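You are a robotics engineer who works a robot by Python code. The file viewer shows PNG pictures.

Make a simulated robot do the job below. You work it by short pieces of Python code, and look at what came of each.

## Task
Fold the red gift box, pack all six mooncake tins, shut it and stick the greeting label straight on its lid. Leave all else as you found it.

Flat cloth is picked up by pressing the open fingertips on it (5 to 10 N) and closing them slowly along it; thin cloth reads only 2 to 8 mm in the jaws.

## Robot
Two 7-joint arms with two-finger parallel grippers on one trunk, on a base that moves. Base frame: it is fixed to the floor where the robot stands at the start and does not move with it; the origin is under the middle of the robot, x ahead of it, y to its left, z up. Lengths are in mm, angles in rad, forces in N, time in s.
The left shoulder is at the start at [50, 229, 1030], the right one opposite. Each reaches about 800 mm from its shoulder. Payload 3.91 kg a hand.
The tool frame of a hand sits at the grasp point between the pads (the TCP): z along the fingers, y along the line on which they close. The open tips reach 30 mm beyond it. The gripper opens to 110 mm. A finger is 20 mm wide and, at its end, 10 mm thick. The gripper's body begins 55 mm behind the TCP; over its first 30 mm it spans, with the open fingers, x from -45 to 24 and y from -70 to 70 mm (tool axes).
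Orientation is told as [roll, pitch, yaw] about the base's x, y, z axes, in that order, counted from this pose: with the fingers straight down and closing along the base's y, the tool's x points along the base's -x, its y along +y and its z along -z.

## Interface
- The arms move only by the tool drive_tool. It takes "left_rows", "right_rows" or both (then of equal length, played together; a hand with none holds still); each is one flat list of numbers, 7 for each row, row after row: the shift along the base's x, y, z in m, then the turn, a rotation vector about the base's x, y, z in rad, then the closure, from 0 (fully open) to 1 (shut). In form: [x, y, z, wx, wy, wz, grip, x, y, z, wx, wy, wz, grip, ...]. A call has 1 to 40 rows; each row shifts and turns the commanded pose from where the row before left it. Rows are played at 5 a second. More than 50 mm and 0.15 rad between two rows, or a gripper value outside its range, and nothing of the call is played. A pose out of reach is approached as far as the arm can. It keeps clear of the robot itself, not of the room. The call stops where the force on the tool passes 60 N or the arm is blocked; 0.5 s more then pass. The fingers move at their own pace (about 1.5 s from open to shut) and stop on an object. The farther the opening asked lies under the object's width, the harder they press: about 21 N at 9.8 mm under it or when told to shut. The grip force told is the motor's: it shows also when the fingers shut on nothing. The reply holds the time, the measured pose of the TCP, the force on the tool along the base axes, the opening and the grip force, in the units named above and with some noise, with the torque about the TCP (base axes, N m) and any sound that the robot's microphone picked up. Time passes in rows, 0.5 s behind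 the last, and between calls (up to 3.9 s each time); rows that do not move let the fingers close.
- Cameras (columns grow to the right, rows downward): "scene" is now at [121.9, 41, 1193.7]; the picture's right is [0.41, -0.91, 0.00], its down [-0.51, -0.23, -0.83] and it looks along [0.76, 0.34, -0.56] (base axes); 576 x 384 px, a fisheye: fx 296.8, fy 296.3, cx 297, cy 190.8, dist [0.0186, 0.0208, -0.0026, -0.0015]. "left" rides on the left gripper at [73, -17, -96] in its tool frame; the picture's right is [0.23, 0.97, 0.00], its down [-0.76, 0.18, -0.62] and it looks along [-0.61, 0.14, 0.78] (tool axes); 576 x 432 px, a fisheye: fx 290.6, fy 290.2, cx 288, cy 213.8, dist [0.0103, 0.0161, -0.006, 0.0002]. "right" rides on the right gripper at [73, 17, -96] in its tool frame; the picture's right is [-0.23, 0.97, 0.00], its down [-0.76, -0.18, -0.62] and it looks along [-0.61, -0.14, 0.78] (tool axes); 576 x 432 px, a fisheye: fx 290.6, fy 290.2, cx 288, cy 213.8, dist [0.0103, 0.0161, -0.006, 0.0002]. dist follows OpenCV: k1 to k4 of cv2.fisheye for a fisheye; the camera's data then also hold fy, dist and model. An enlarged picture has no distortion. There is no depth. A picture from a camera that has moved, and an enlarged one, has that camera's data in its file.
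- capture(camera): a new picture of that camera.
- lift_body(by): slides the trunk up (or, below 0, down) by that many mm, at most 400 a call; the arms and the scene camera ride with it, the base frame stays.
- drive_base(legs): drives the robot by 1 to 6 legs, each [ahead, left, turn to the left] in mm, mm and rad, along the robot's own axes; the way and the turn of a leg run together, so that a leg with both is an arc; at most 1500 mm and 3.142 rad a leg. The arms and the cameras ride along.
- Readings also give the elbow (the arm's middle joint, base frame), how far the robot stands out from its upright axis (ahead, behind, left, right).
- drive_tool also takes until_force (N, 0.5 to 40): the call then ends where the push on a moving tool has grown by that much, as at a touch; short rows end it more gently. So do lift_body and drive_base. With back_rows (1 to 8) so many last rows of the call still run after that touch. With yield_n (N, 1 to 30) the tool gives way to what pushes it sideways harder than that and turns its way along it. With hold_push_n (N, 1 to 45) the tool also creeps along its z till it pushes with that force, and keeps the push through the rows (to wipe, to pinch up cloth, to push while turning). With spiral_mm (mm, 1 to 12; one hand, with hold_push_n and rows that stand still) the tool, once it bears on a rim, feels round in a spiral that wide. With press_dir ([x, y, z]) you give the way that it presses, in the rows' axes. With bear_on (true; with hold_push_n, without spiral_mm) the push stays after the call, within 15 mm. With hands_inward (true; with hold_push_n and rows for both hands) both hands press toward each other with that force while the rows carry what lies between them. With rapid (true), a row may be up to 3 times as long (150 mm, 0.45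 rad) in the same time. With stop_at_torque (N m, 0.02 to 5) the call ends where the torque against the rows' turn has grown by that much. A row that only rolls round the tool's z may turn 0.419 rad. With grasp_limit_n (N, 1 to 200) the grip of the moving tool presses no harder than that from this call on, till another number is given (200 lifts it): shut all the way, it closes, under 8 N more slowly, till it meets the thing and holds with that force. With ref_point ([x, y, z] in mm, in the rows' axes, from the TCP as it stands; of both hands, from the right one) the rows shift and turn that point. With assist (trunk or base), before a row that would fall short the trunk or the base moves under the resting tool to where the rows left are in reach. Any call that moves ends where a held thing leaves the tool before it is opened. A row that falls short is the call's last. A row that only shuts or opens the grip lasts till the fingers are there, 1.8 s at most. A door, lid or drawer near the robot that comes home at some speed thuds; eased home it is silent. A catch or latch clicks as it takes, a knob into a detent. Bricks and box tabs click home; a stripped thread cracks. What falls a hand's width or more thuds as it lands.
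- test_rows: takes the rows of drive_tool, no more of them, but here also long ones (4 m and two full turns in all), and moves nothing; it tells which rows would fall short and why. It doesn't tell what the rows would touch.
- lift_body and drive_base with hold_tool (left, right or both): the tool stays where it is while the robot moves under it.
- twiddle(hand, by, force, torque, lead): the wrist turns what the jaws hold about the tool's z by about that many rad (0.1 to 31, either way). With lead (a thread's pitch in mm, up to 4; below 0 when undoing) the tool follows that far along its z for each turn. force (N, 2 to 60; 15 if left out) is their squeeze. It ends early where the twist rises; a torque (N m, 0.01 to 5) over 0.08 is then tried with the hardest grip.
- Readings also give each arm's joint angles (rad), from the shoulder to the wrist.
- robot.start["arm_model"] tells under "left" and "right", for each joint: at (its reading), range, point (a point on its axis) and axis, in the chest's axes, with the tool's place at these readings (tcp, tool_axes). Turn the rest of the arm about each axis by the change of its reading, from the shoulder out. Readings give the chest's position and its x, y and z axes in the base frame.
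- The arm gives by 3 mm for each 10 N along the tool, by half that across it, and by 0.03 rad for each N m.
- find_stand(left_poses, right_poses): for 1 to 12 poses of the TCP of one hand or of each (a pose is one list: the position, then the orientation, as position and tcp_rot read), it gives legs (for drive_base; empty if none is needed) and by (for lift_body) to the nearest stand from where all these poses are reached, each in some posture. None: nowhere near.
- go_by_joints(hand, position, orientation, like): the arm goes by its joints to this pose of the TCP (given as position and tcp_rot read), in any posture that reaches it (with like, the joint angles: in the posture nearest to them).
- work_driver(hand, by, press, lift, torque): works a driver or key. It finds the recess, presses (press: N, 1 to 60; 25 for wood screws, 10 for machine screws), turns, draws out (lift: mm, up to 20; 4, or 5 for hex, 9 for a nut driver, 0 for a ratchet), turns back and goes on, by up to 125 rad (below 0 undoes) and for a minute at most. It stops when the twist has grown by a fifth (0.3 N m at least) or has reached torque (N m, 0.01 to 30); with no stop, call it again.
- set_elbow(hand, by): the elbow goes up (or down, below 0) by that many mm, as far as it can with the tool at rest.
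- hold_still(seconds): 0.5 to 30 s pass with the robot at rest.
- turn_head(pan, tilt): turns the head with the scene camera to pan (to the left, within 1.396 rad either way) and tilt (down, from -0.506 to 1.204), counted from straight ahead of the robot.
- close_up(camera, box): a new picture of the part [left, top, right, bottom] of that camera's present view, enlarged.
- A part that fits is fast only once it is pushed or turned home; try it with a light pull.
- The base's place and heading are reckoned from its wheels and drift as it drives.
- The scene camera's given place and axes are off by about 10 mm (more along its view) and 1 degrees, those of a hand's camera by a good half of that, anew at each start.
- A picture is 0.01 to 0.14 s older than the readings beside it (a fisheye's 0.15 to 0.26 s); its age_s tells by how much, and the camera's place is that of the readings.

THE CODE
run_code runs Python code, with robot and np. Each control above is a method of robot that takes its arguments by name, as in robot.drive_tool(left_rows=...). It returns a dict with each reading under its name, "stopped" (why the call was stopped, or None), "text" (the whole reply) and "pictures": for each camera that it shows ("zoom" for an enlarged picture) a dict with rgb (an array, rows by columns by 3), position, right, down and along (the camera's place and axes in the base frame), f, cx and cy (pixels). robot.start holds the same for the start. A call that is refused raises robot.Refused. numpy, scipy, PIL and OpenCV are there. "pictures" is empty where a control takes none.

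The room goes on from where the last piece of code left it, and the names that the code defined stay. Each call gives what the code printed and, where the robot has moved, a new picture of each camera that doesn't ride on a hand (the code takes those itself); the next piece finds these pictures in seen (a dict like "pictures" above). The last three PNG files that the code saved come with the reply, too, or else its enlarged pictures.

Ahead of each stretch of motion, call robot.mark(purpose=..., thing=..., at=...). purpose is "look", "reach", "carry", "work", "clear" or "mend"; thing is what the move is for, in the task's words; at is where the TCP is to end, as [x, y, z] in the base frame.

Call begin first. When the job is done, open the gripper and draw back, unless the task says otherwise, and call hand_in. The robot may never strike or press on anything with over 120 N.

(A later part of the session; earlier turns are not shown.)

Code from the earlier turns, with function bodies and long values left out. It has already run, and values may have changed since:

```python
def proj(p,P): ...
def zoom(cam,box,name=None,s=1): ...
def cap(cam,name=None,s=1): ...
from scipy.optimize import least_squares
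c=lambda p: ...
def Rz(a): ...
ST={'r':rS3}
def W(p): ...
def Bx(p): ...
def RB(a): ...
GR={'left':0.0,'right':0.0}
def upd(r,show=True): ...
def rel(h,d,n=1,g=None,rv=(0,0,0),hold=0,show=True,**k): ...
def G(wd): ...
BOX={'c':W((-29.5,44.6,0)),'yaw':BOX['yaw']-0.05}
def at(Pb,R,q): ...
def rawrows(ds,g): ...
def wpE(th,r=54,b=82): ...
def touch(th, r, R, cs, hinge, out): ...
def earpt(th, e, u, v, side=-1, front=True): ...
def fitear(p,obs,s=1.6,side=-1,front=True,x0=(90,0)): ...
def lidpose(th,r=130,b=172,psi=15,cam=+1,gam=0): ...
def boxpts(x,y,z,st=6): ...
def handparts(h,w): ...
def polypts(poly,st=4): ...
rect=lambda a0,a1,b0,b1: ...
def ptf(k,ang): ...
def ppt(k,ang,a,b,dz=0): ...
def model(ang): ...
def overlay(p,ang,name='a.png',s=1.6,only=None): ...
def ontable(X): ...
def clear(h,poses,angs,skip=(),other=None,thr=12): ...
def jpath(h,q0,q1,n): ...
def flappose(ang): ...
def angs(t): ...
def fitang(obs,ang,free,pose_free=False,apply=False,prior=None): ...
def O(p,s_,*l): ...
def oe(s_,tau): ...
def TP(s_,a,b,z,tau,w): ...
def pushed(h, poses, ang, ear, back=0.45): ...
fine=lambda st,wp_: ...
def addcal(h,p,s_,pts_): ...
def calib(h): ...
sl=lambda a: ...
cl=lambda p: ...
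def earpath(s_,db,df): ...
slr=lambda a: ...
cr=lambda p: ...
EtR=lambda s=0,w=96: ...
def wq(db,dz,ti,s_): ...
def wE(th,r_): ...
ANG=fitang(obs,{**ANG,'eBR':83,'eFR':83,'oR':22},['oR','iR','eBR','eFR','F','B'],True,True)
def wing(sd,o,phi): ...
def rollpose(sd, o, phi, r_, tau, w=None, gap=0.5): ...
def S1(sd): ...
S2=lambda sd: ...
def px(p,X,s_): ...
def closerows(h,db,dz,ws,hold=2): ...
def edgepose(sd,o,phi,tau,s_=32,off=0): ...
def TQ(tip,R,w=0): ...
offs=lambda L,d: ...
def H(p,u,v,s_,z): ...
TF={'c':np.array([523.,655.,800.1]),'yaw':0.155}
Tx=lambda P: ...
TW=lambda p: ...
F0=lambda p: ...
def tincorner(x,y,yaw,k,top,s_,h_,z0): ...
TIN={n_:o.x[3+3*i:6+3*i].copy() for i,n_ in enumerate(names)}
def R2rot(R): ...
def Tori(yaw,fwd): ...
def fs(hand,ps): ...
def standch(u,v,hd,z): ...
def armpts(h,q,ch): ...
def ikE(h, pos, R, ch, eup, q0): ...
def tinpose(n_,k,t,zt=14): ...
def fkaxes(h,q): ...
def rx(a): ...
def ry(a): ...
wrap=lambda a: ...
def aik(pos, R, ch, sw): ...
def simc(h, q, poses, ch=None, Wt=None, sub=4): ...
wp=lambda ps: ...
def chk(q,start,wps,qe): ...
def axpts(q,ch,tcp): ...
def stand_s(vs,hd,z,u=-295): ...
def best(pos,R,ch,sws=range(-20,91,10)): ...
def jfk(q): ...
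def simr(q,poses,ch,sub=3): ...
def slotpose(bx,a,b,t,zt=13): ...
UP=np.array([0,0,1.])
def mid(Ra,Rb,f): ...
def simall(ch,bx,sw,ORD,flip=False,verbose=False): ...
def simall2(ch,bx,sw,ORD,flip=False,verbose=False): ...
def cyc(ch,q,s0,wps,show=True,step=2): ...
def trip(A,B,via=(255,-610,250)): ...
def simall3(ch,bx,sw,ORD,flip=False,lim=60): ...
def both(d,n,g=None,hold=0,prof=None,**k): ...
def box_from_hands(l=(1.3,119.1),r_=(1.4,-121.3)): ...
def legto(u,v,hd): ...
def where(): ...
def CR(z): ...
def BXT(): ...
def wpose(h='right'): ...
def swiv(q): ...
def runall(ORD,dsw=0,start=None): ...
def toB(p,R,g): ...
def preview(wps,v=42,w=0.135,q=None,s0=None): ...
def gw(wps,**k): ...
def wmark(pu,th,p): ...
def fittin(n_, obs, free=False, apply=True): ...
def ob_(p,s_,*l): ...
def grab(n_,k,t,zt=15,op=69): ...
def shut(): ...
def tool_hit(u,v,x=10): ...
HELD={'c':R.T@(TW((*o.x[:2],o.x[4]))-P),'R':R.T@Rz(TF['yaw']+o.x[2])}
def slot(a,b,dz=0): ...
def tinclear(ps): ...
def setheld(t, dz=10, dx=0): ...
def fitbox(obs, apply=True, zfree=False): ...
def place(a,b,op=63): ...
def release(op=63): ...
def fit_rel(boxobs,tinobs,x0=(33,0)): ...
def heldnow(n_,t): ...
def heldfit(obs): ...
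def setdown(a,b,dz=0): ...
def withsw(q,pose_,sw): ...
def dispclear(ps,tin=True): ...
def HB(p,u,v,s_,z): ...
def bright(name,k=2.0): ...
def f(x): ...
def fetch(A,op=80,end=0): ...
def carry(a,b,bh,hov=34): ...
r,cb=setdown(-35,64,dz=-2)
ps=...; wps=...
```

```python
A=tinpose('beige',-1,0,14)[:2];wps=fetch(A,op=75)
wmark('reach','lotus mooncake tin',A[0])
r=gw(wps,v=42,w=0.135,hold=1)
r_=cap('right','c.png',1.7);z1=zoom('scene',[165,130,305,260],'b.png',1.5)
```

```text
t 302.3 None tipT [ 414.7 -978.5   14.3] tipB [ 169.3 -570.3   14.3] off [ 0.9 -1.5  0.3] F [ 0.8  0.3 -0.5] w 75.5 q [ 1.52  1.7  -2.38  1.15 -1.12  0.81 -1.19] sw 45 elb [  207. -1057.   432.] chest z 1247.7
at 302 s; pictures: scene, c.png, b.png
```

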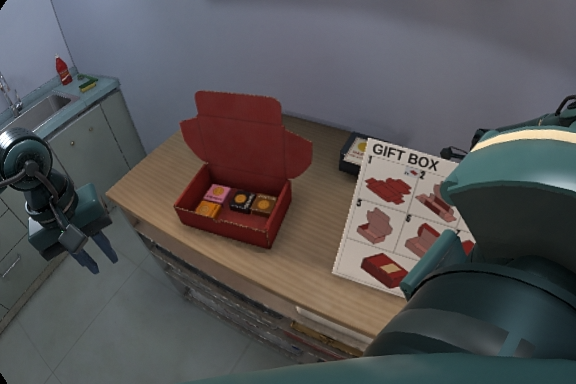

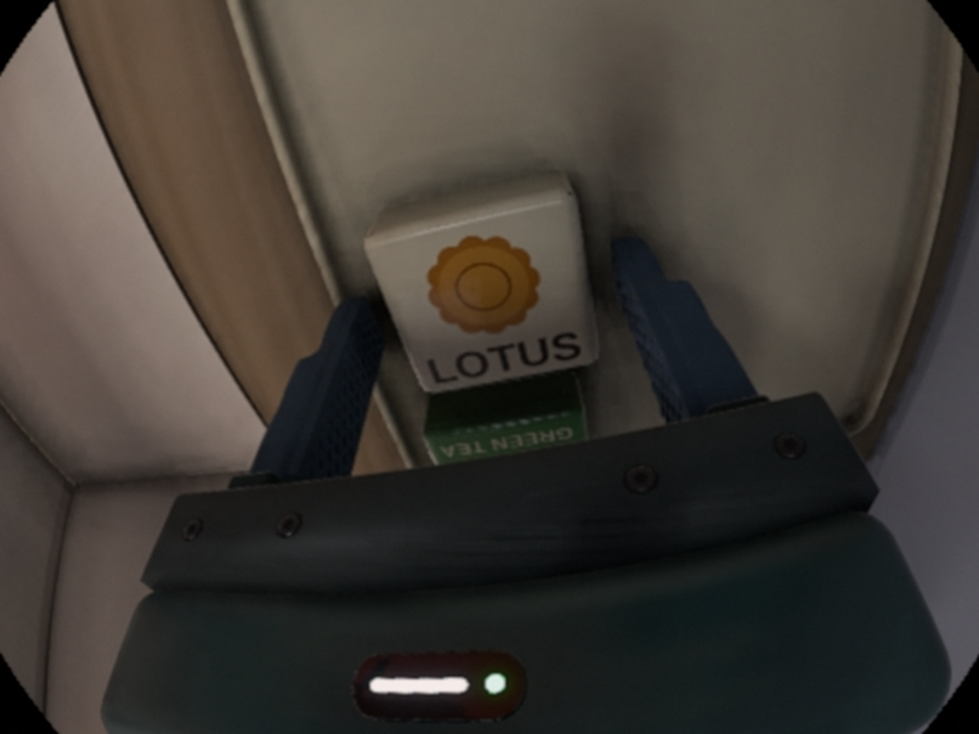

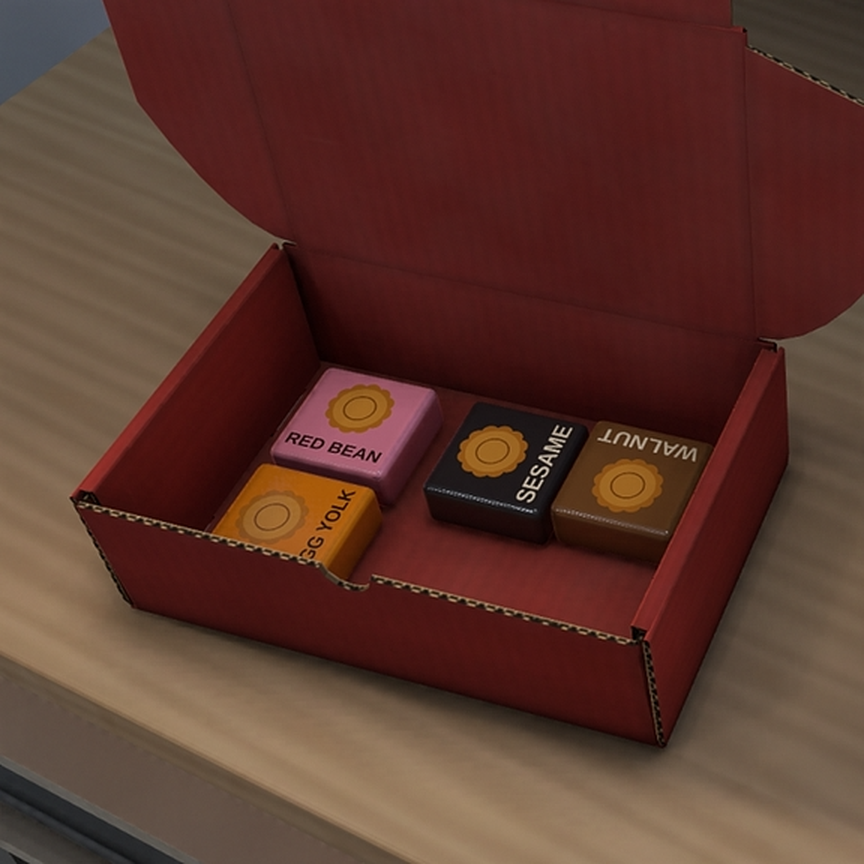

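```python
fittin('beige',ob_(r_,1.7,(1,1,363,240),(2,1,426,395),(3,1,600,360),(0,1,575,188),(1,0,381,212),(0,0,563,169)))
fittin('green',ob_(r_,1.7,(1,1,424,434),(0,1,585,409),(0,0,577,374),(1,0,429,397)),apply=False)
Z1=c(z1);print('orange',[HB(Z1,*uv,1.5,25).round(0) for uv in((260,463),(375,487))],'pink',[HB(Z1,*uv,1.5,25).round(0) for uv in((270,447),(390,474))],'black',[HB(Z1,*uv,1.5,25).round(0) for uv in((423,487),(541,515))],'brown',HB(Z1,553,506,1.5,25).round(0))
r=shut();heldnow('beige',0)
wps=carry(-35,-9,-9);ps,Q=preview(wps);clear('right',[toB(p[0],p[1],G(58)) for p in ps],ANG,thr=20);tinclear(ps);dispclear(ps)
```

```text
beige [ 415.1 -976.4] 2.7 [] res [ 0.  0.  2. -1.  0.  1.  0.  3. -3. -1.  0. -2.]
green [  410.2 -1055.4] 0.6 [] res [ 1.  2. -1.  3. -1. -2.  1. -2.]
orange [array([-6., 92., 25.]), array([-4., 35., 25.])] pink [array([ 4., 93., 25.]), array([ 4., 32., 25.])] black [array([ 1., 15., 25.]), array([  1., -42.,  25.])] brown [  7. -45.  25.]
w 57.5 F [-0.8, 0.4, 0.2] gF 21.0 None
held [-2.2  0.6 -9.7]
rows 24 arm-card 90@0 hand-card 38 err 1 margin 0.32(j3) dq 0.19 sw 79 [ 1.35  0.58 -1.8   1.15 -1.61  1.18 -1.51] elbow [ 171. -728.  383.]
   clear
tin-box 17@23
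hand-dispenser 82@6 hand-card 38@14
at 303 s; pictures: scene
```

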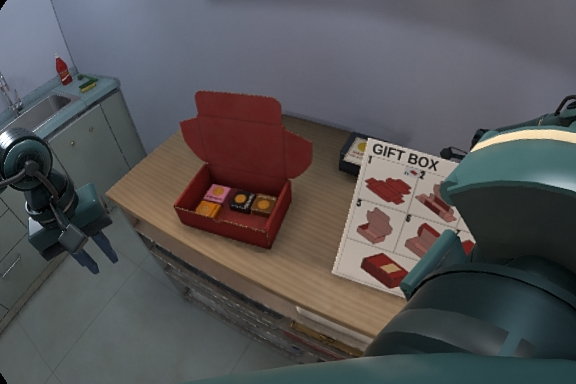

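```python
wmark('carry','lotus mooncake tin',slot(-36,5)[0])
r=gw(wps,v=42,w=0.135)
wps=[(*slot(-36,-9,14),1),(*slot(-36,-5,6),1),(*slot(-36,4,4),1),(*slot(-36,5,-4),1)]
r=gw(wps,v=10,until_force=5);P,R=wpose();cb=Bx(P+R@HELD['c']);print(cb.round(1))
if r['stopped'] and cb[2]<6: release(63)
r_=cap('right','c.png',1.7);z1=zoom('scene',[165,130,305,260],'b.png',1.4)
```

```text
t 308.7 None tipT [ 133.8 -453.2   46.5] tipB [-31.7  -9.5  46.5] off [ 1.2 -0.2 -0. ] F [ 0.8  0.  -1.5] w 57.5 q [ 1.3   0.59 -1.7   1.16 -1.68  1.22 -1.51] sw 83 elb [ 171. -730.  369.] chest z 1247.8
t 310.7 stopped in row 5 (right hand): the force on the tool changed by as much as was asked; the commanded pose now lies on the row's line, as far along as the tool got tipT [ 129.1 -448.9   21. ] tipB [-35.7  -4.6  21. ] off [ 1.  -9.8 12.5] F [-1.1  0.4  0.9] w 57.5 q [ 1.25  0.54 -1.71  1.08 -1.68  1.18 -1.52] sw 83 elb [ 159. -725.  357.] chest z 1247.8
  > stopped in row 5 (right hand): the force on the tool changed by as much as was asked; the commanded pose now lies on the row's line, as far along as the tool got
[-37.9  -4.6  11.3]
at 311 s; pictures: scene, c.png, b.png
```

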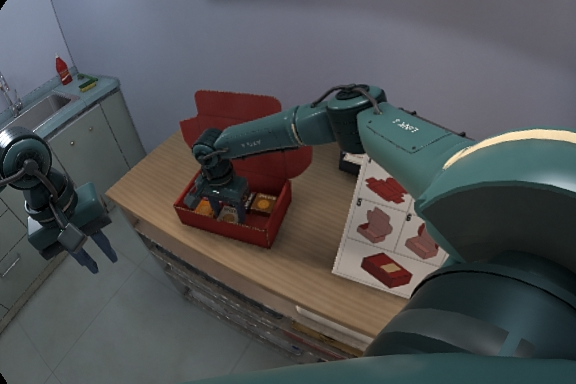

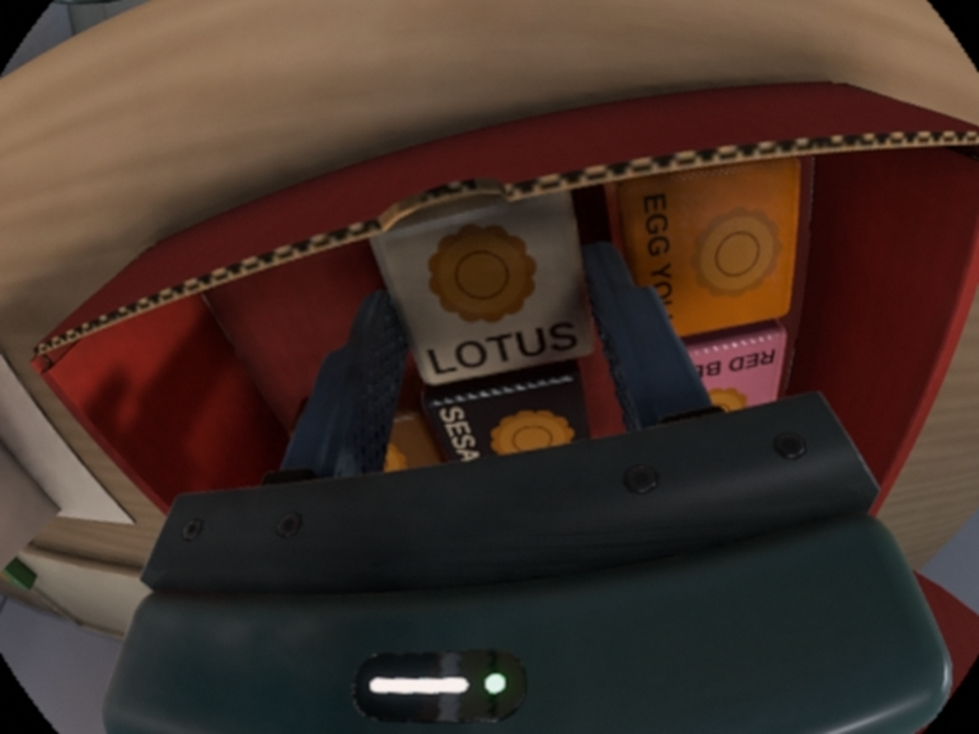

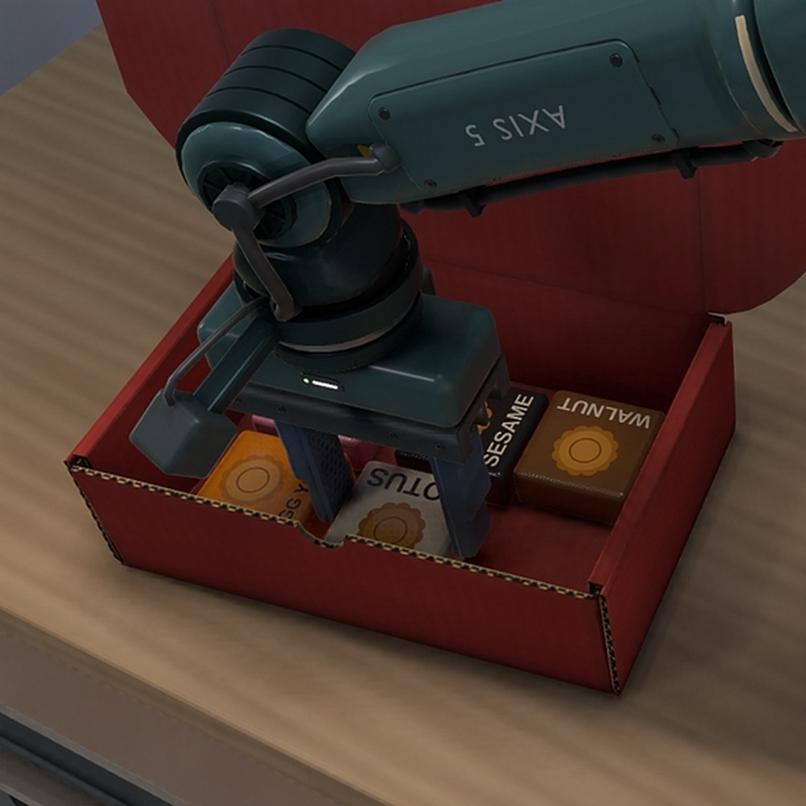

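```python
wps=[(*slot(-36.5,-8,8),1),(*slot(-36.5,-8,3),1),(*slot(-36.5,-2,2),1),(*slot(-36.5,3.5,1.5),1),(*slot(-36.5,4,-4),1)]
r=gw(wps,v=5,until_force=5);P,R=wpose();cb=Bx(P+R@HELD['c']);print(cb.round(1))
if r['stopped'] and cb[2]<6 and cb[1]>0: release(63)
r_=cap('right','c.png',1.7);z1=zoom('scene',[165,130,305,260],'b.png',1.4)
```

```text
t 311.9 stopped in row 4 (right hand): the force on the tool changed by as much as was asked; the commanded pose now lies on the row's line, as far along as the tool got tipT [ 130.9 -451.7   19. ] tipB [-34.3  -7.6  19. ] off [  3.6 -10.9  10.5] F [ 0.4  0.  -0.1] w 57.5 q [ 1.25  0.54 -1.7   1.07 -1.67  1.18 -1.54] sw 83 elb [ 161. -726.  356.] chest z 1247.8
  > stopped in row 4 (right hand): the force on the tool changed by as much as was asked; the commanded pose now lies on the row's line, as far along as the tool got
[-36.5  -7.6   9.3]
at 312 s; pictures: scene, c.png, b.png
```

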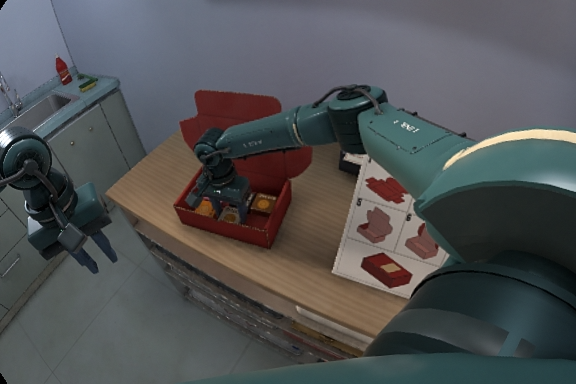

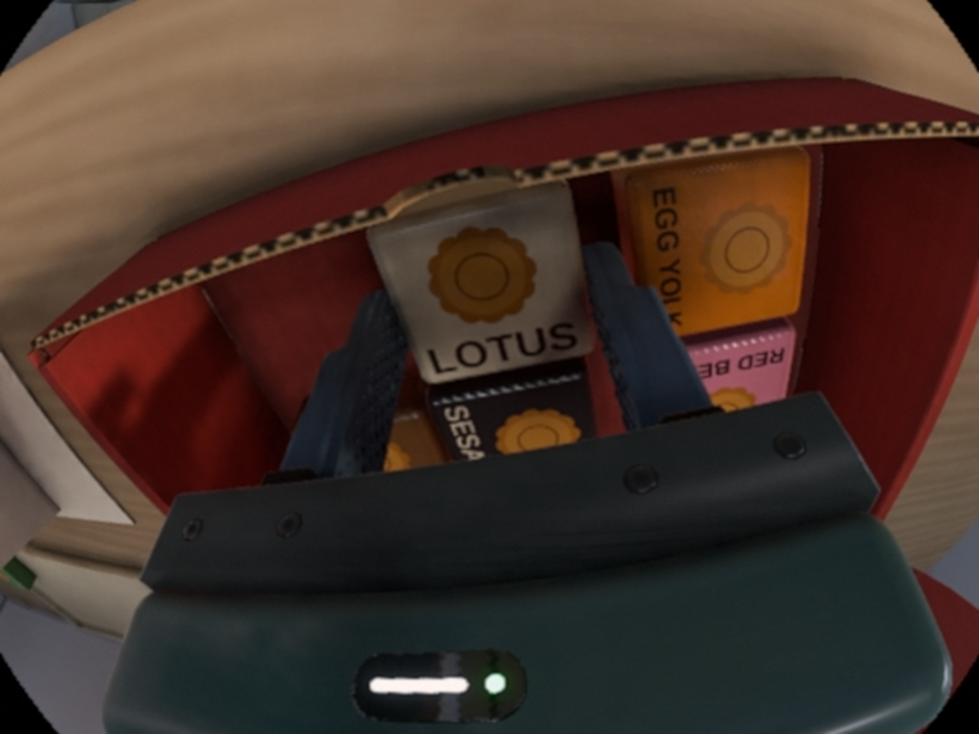

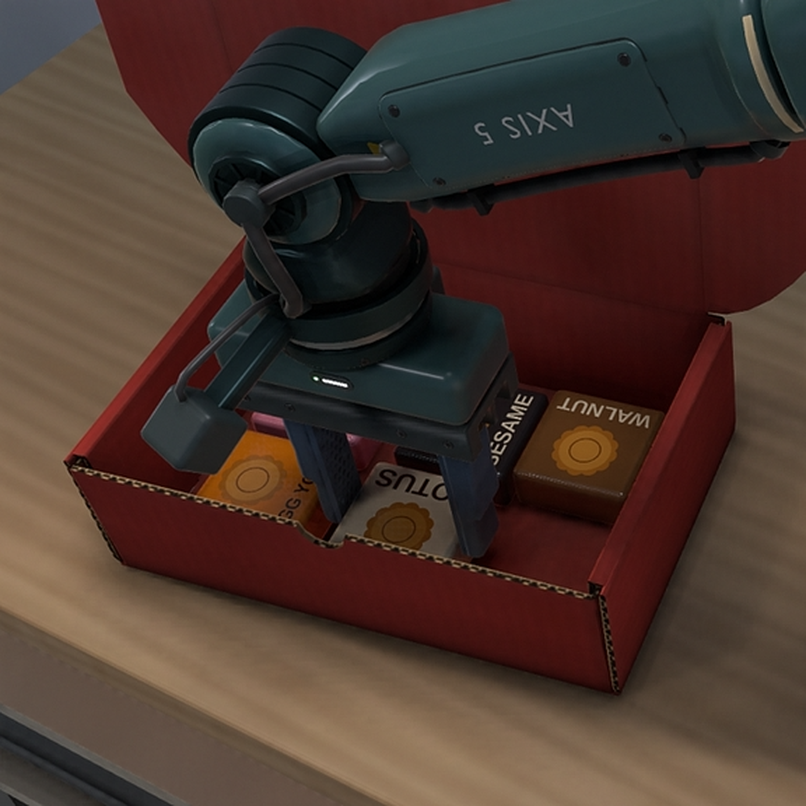

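```python
za=zoom('right',[200,90,370,240],'a.png',1.6);bright('a.png',1.8)
P,R=wpose()
obs=ob_(r_,1.7,(2,1,366,228),(3,1,426,387),(0,1,594,353),(1,1,570,178))
def f(x): return np.ravel([(proj(p,P+R@(HELD['c']+x[:3]+HELD['R']@RB(x[3])@tincorner(0,0,0,k,t,58,22,0)))+0.5)*s_-0.5-[u,v] for p,s_,k,t,u,v in obs])
o=least_squares(f,np.zeros(4)+1e-3);print(o.x.round(1),o.fun.round(1))
```

```text
[-0.7 -0.   4.9 -4.3] [-0.5 -0.6 -0.3 -1.1  2.7  0.3 -1.6  1.4]
at 312 s; pictures: a.png
```

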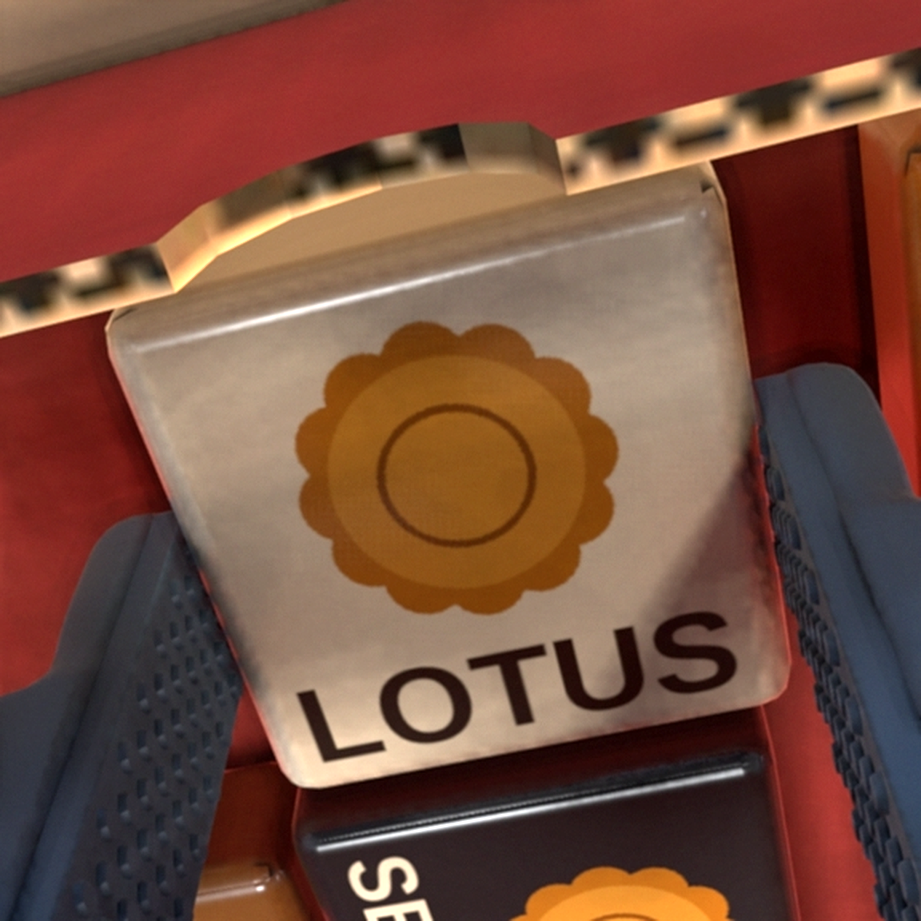

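```python
HELD['c']=HELD['c']+[0,0,5]
r=rel('right',(0,11.5,0.3),n=3,until_force=7,show=False);P,R=wpose();cb=Bx(P+R@HELD['c']);print(r['stopped'],cb.round(1))
if not r['stopped']: release(63)
r_=cap('right','c.png',1.7);z1=zoom('scene',[165,130,305,260],'b.png',1.4)
TIN['green'][:2]=[410,-1053]
q=np.array(ST['r']['right_joint angles'])
for k,t in((-1,0),(-1,-10),(-1,10),(0,0),(0,-8)):
    A=tinpose('green',k,t,13)[:2];wps=fetch(A,op=75);print(k,t,end=' ');ps,Q=preview(wps)
for d in (10,18):
    A=tinpose('green',-1,0,13)[:2];print('dsw',d,end=' ');preview(fetch(A,op=75),q=withsw(q,wpose(),swiv(q)+d))
```

```text
None [-35.8   3.8   5.5]
w 63.4 F [0.2, 0.2, 0.8] []
-1 0 rows 27 arm-card 71@26 hand-card 34 err 2 margin 0.08(j3) dq 0.21 sw 44 [ 1.61  1.82 -2.49  1.07 -1.06  0.83 -1.37] elbow [  185. -1088.   429.]
-1 -10 rows 27 arm-card 32@26 hand-card 34 err 31 margin 0.13(j3) dq 0.49 sw 79 [ 2.13  2.09 -2.43  0.97 -1.4   1.1  -1.5 ] elbow [  141. -1122.   359.]
-1 10 rows 27 arm-card 77@26 hand-card 35 err 2 margin 0.18(j3) dq 0.20 sw 40 [ 1.45  1.74 -2.39  1.13 -1.25  0.83 -1.12] elbow [  198. -1067.   438.]
0 0 rows 26 arm-card 71@25 hand-card 35 err 2 margin 0.07(j7) dq 0.21 sw 44 [ 1.61  1.82 -2.49  1.07 -1.06  0.83 -2.94] elbow [  185. -1088.   429.]
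0 -8 rows 26 arm-card 81@25 hand-card 35 err 17 margin 0.01(j3) dq 0.53 sw 47 [ 1.73  1.79 -2.55  0.97 -1.03  1.03 -2.99] elbow [  190. -1078.   422.]
dsw 10 rows 27 arm-card 81@26 hand-card 34 err 2 margin 0.24(j3) dq 0.20 sw 32 [ 1.26  1.74 -2.33  1.07 -0.81  0.74 -1.46] elbow [  198. -1067.   446.]
dsw 18 rows 27 arm-card 85@26 hand-card 34 err 1 margin 0.27(j6) dq 0.20 sw 26 [ 1.    1.71 -2.16  1.07 -0.68  0.7  -1.52] elbow [  204. -1056.   452.]
at 313 s; pictures: scene, c.png, b.png
```

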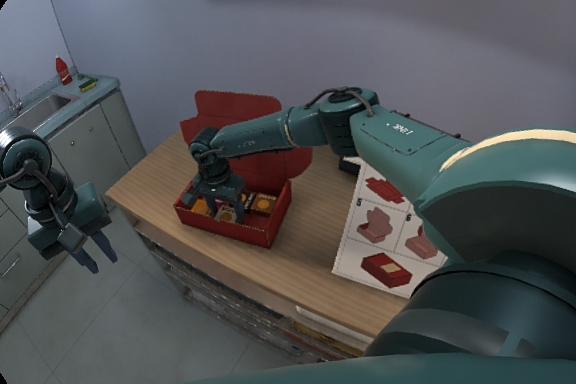

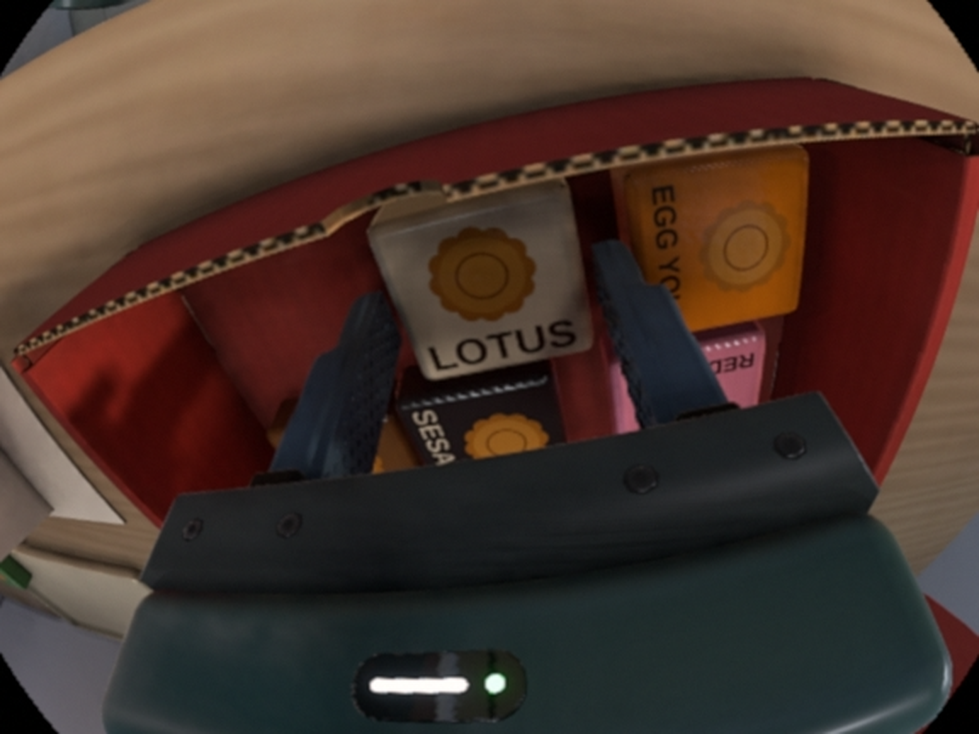

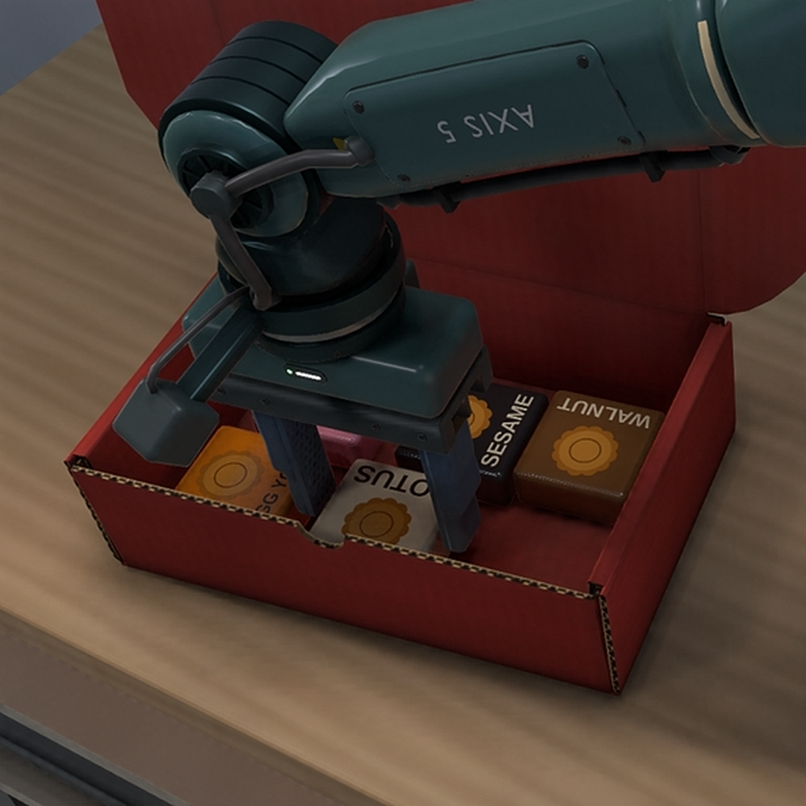

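```python
A=tinpose('green',-1,13,14.5)[:2];wps=fetch(A,op=73);ps,Q=preview(wps);dispclear(ps,False)
wmark('reach','green tea mooncake tin',A[0])
r=gw(wps,v=42,w=0.135,hold=1)
r_=cap('right','c.png',1.7);z1=zoom('scene',[165,130,305,260],'b.png',1.5)
```

```text
rows 27 arm-card 78@26 hand-card 35 err 2 margin 0.21(j3) dq 0.20 sw 40 [ 1.41  1.72 -2.35  1.14 -1.31  0.86 -1.05] elbow [  201. -1061.   439.]
hand-dispenser 96@18 hand-card 35@9
Traceback (most recent call last):
  File "code184", line 3, in <module>
    r=gw(wps,v=42,w=0.135,hold=1)
  File "code138", line 11, in gw
    r=go(R=[toB(*x) for x in wps],show=False,**k)
  File "code19", line 53, in go
    r=robot.drive_tool(**rows,**{a:b for a,b in k.items() if a not in PK})
Refused: row 23 steps farther than a row can; nothing moved
at 313 s; pictures: scene
```

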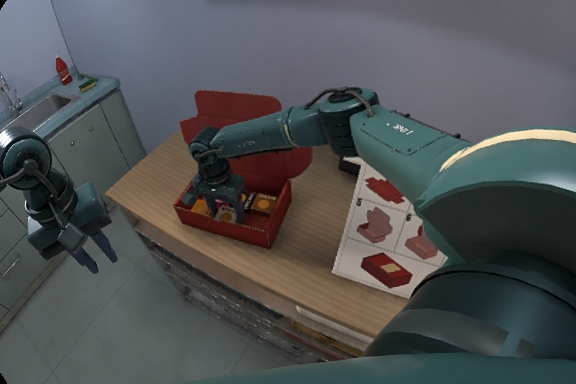

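```python
r=gw(wps,v=39,w=0.135,hold=1)
r_=cap('right','c.png',1.7);z1=zoom('scene',[165,130,305,260],'b.png',1.5)
```

```text
t 319.6 None tipT [  410.4 -1053.3    15.3] tipB [ 154.1 -643.7   15.3] off [ 0.7 -0.4  0.9] F [0.8 0.2 4.5] w 73.1 q [ 1.37  1.69 -2.36  1.12 -1.25  0.83 -1.08] sw 37 elb [  205. -1053.   442.] chest z 1254.6
at 320 s; pictures: scene, c.png, b.png
```

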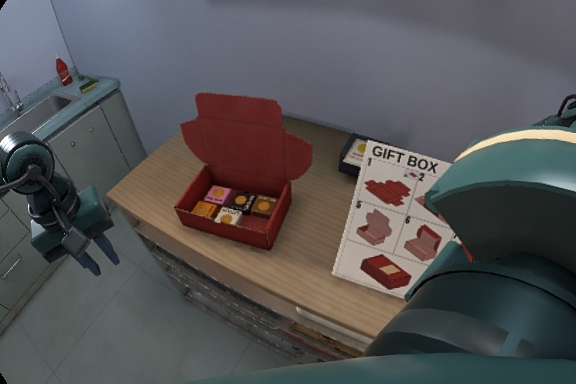

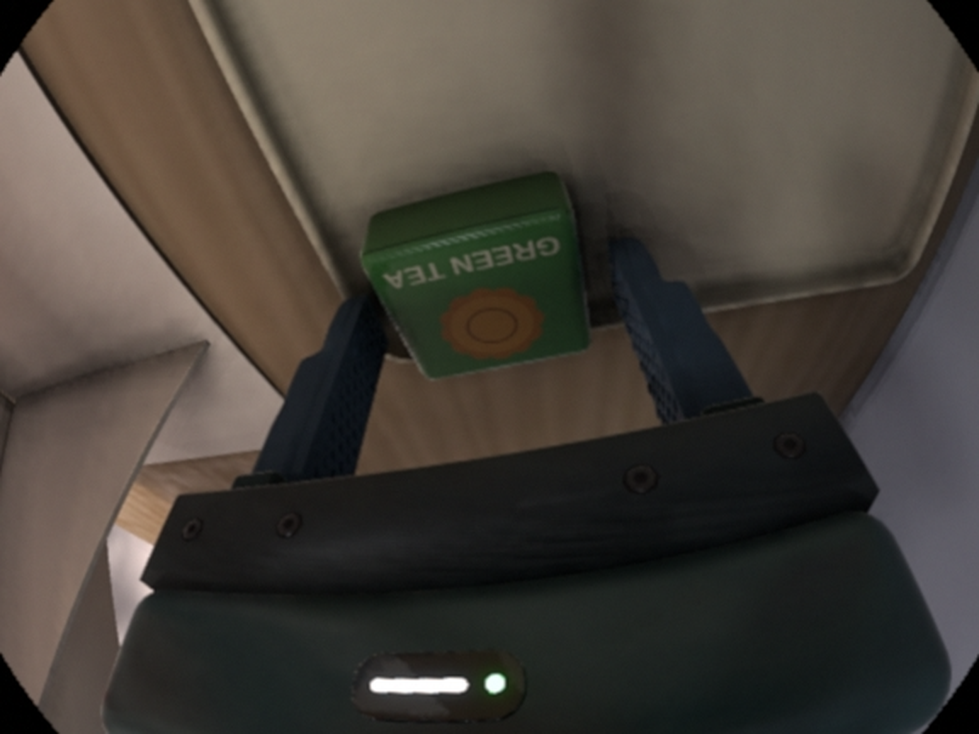

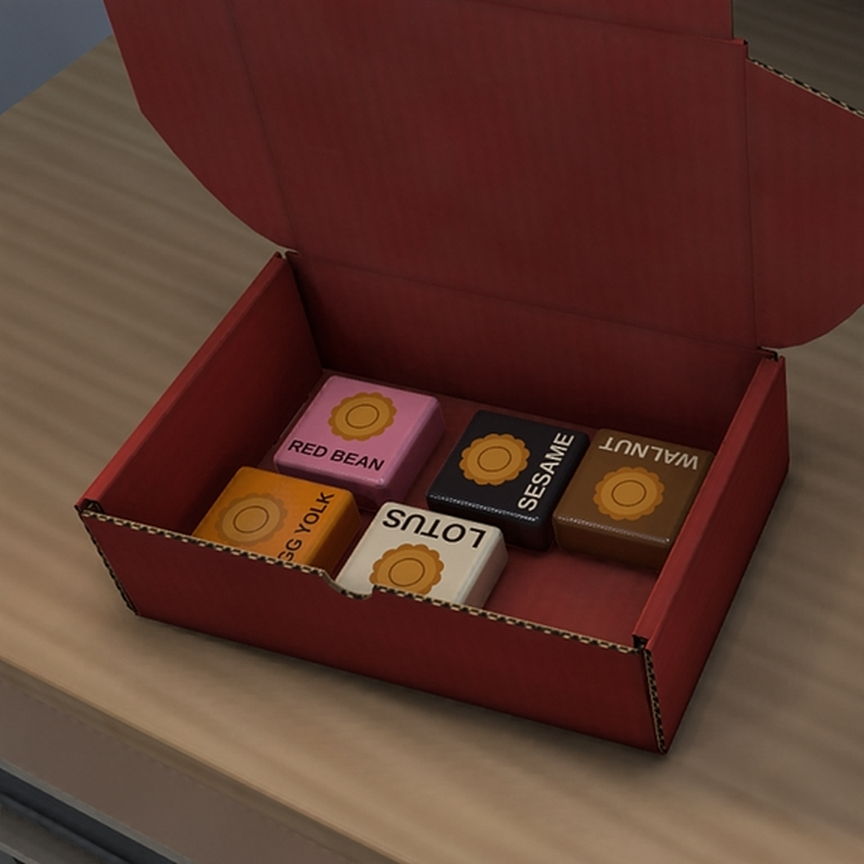

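```python
fittin('green',ob_(r_,1.7,(1,1,360,258),(2,1,430,383),(3,1,592,348),(0,1,575,209),(1,0,370,213),(0,0,557,168)))
d1=Rz(TF['yaw'])@[3.5,0,1.0];d2=Rz(TF['yaw'])@[0.5,0,-4.0]
rows=[*(d1/1000),0,0,0,G(66),*(d2/2000),0,0,0,G(61),*(d2/2000),0,0,0,G(61),0,0,0,0,0,0,1.0]
r=upd(robot.drive_tool(right_rows=[float(x) for x in rows]),False);GR['right']=1.0;print(r['stopped'],r['right_grip_width'],r['right_wrist_force'],r['right_gripper_force'])
heldnow('green',13)
r_=cap('right','c.png',1.7)
Z1=c(z1);print('orange',[HB(Z1,*uv,1.5,25).round(0) for uv in((236,466),(353,491))],'lotus',[HB(Z1,*uv,1.5,25).round(0) for uv in((383,501),(502,528))],'brown',[HB(Z1,*uv,1.5,25).round(0) for uv in((554,514),(670,542))],'wall',[HB(Z1,*uv,1.5,76).round(0) for uv in((633,635),(761,355),(100,502))])
wps=carry(-35,-67,-62);ps,Q=preview(wps,v=40);clear('right',[toB(p[0],p[1],G(58)) for p in ps],ANG,thr=20);tinclear(ps);dispclear(ps)
preview([(*slot(-35,-67,0),1)],q=Q[-1],s0=wps[-1][:2],v=10);
```

```text
green [  410.  -1052.3] 2.0 [] res [-1.  2. -1. -1.  2.  2. -0. -0. -1.  0.  3. -2.]
None 57.2 [-3.2, -0.9, 10.5] 20.9
held [ -0.1  -1.6 -10.6]
orange [array([ -7., 106.,  25.]), array([-5., 47., 25.])] lotus [array([-7., 32., 25.]), array([ -6., -26.,  25.])] brown [array([  7., -45.,  25.]), array([  7., -99.,  25.])] wall [array([ -77., -120.,   76.]), array([  78., -119.,   76.]), array([-76., 112.,  76.])]
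rows 26 arm-card 93@0 hand-card 37 err 1 margin 0.34(j6) dq 0.16 sw 82 [ 1.28  0.73 -1.76  1.52 -2.01  1.26 -1.18] elbow [ 194. -769.  380.]
   ('f-', 'sR') rows 24 - 25 min (25, 11.1)
   ('f-', 'iR') rows 24 - 25 min (25, 11.1)
   ('f-', 'eFR') rows 25 - 25 min (25, 15.1)
   ('f-', 'oR') rows 25 - 25 min (25, 18.1)
tin-box 17@25
hand-dispenser 88@8 hand-card 37@16
rows 5 arm-card 107@4 hand-card 142 err 0 margin 0.76(j6) dq 0.02 sw 81 [ 1.22  0.7  -1.78  1.46 -2.04  1.19 -1.17] elbow [ 188. -767.  364.]
at 321 s; pictures: scene, c.png
```

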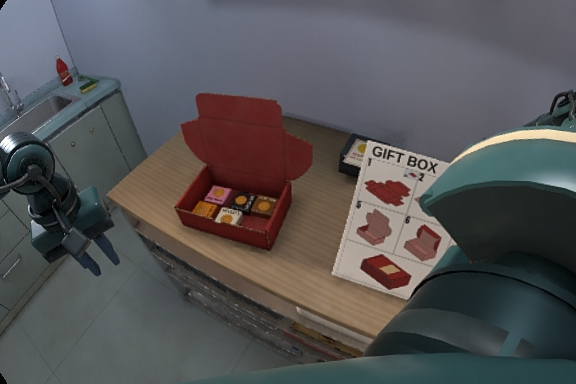

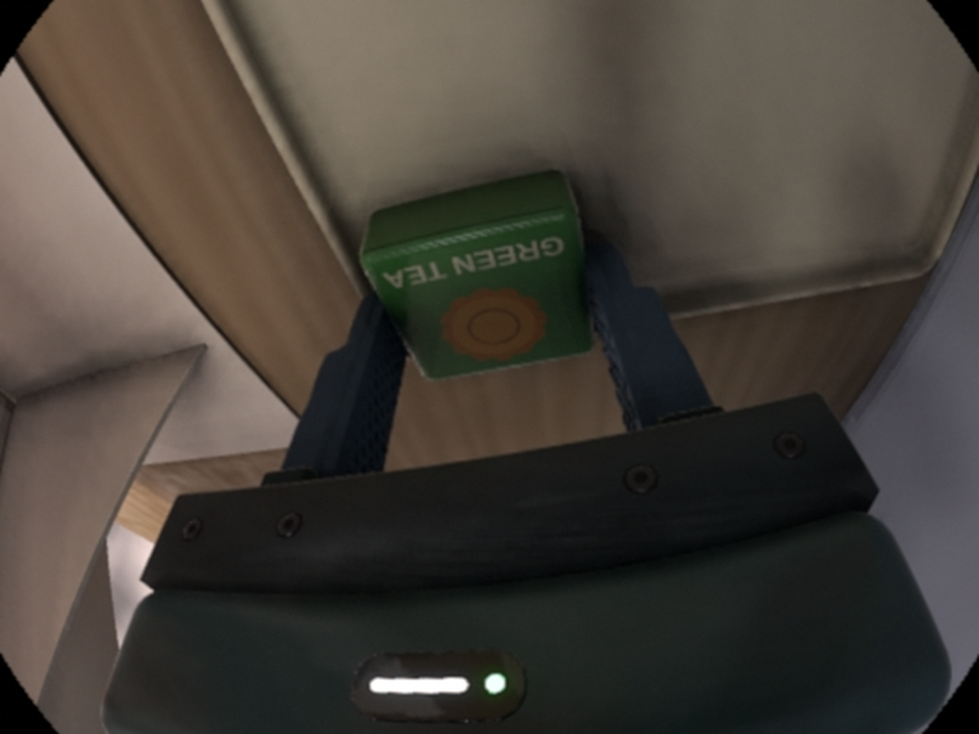

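```python
wmark('carry','green tea mooncake tin',slot(-35,-68)[0])
wps=carry(-35,-68,-63,hov=38)
r=gw(wps,v=39,w=0.135,hold=1)
r_=cap('right','c.png',1.7);z1=zoom('scene',[165,130,305,260],'b.png',1.5)
```

```text
t 327.0 None tipT [ 140.2 -506.1   48.1] tipB [-33.1 -62.8  48.1] off [ 1.9  0.3 -3.3] F [ 0.5  0.4 -0.5] w 57.4 q [ 1.25  0.74 -1.72  1.54 -2.04  1.27 -1.18] sw 84 elb [ 195. -774.  370.] chest z 1251.4
at 327 s; pictures: scene, c.png, b.png
```

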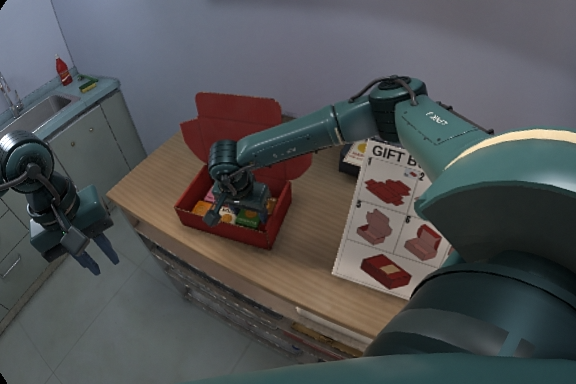

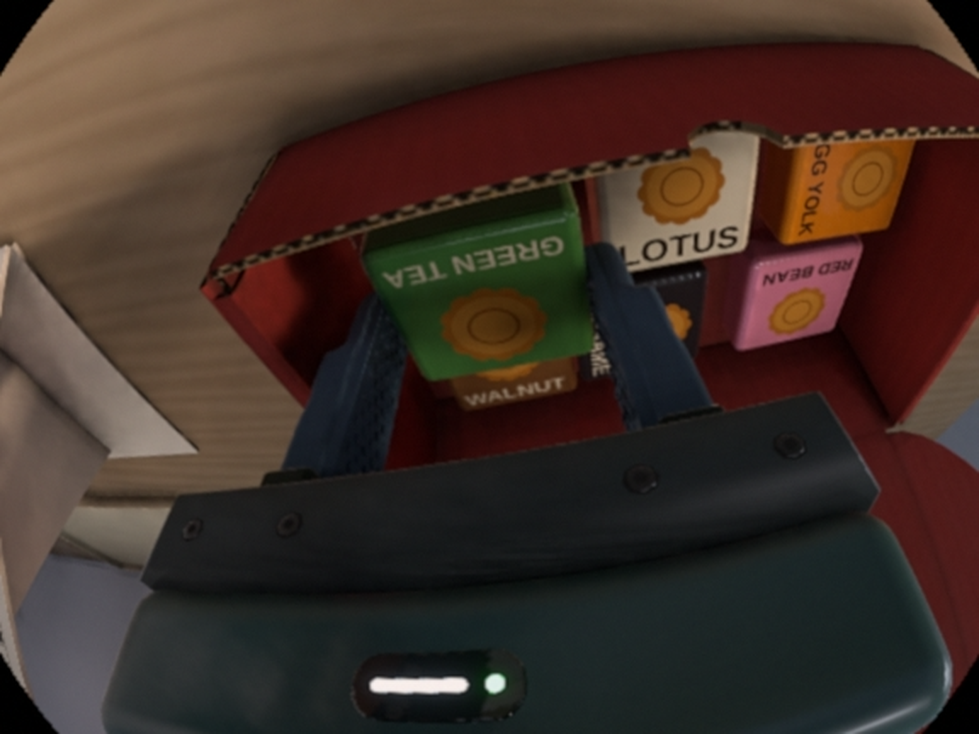

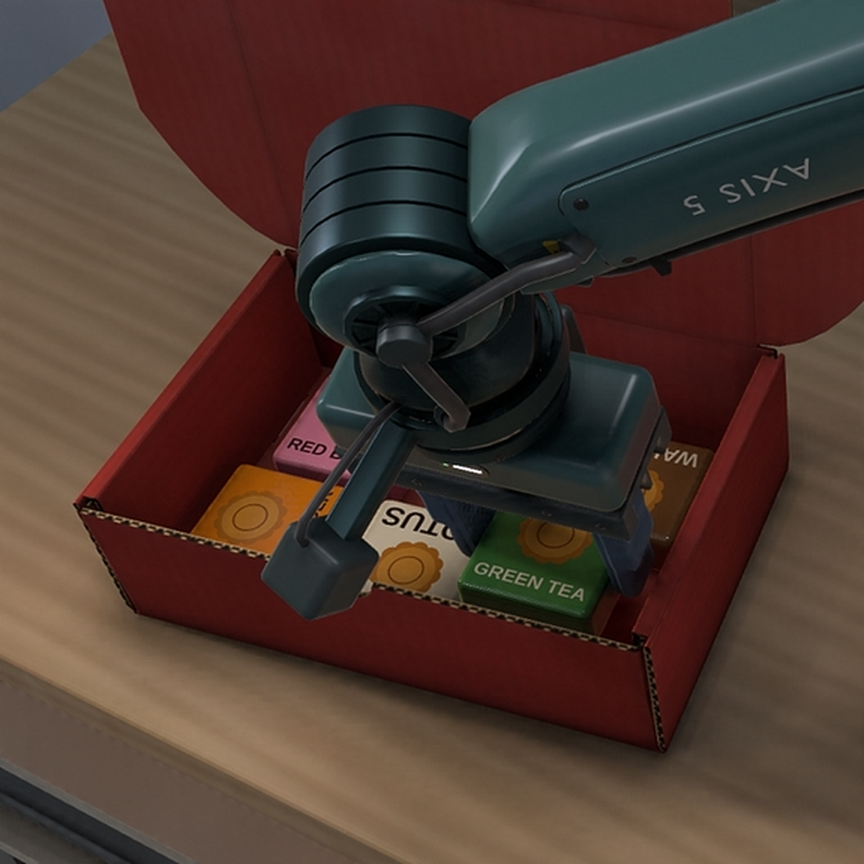

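```python
pc=CR(r_)
lot=[HB(pc,*uv,1.7,25) for uv in((601,185),(607,235))];wall=[HB(pc,*uv,1.7,76) for uv in((232,296),(305,385))]
print(np.round(lot,1),np.round(wall,1),HB(pc,200,290,1.7,75).round(1))
bt=(np.mean([x[1] for x in lot])-43+np.mean([x[1] for x in wall])+44.5)/2+1.0;print('target',bt)
bt=float(np.clip(bt,-71,-66))
r,cb=setdown(-35,bt,dz=-2)
if r['stopped'] and cb[2]<8: release(62)
r_=cap('right','c.png',1.7);z1=zoom('scene',[165,130,305,260],'b.png',1.5)
```

```text
[[-48.4 -23.4  25. ]
 [-27.  -22.8  25. ]] [[ -78.6 -121.2   76. ]
 [ -40.5 -121.5   76. ]] [ -82.7 -129.    75. ]
target -70.47812903443756
t 329.4 stopped in row 6 (right hand): the force on the tool changed by as much as was asked; the commanded pose now lies on the row's line, as far along as the tool got tipT [ 140.  -513.7   14.1] tipB [-34.5 -70.2  14.1] off [0.3 0.2 4.7] F [-0.8  0.   0.2] w 57.4 q [ 1.2   0.72 -1.74  1.48 -2.07  1.22 -1.18] sw 83 elb [ 193. -776.  357.] chest z 1251.3
  > stopped in row 6 (right hand): the force on the tool changed by as much as was asked; the commanded pose now lies on the row's line, as far along as the tool got
tin bottom centre [-34.5 -70.2   3.5]
w 62.2 F [0.9, 0.9, 1.0] []
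at 330 s; pictures: scene, c.png, b.png
```

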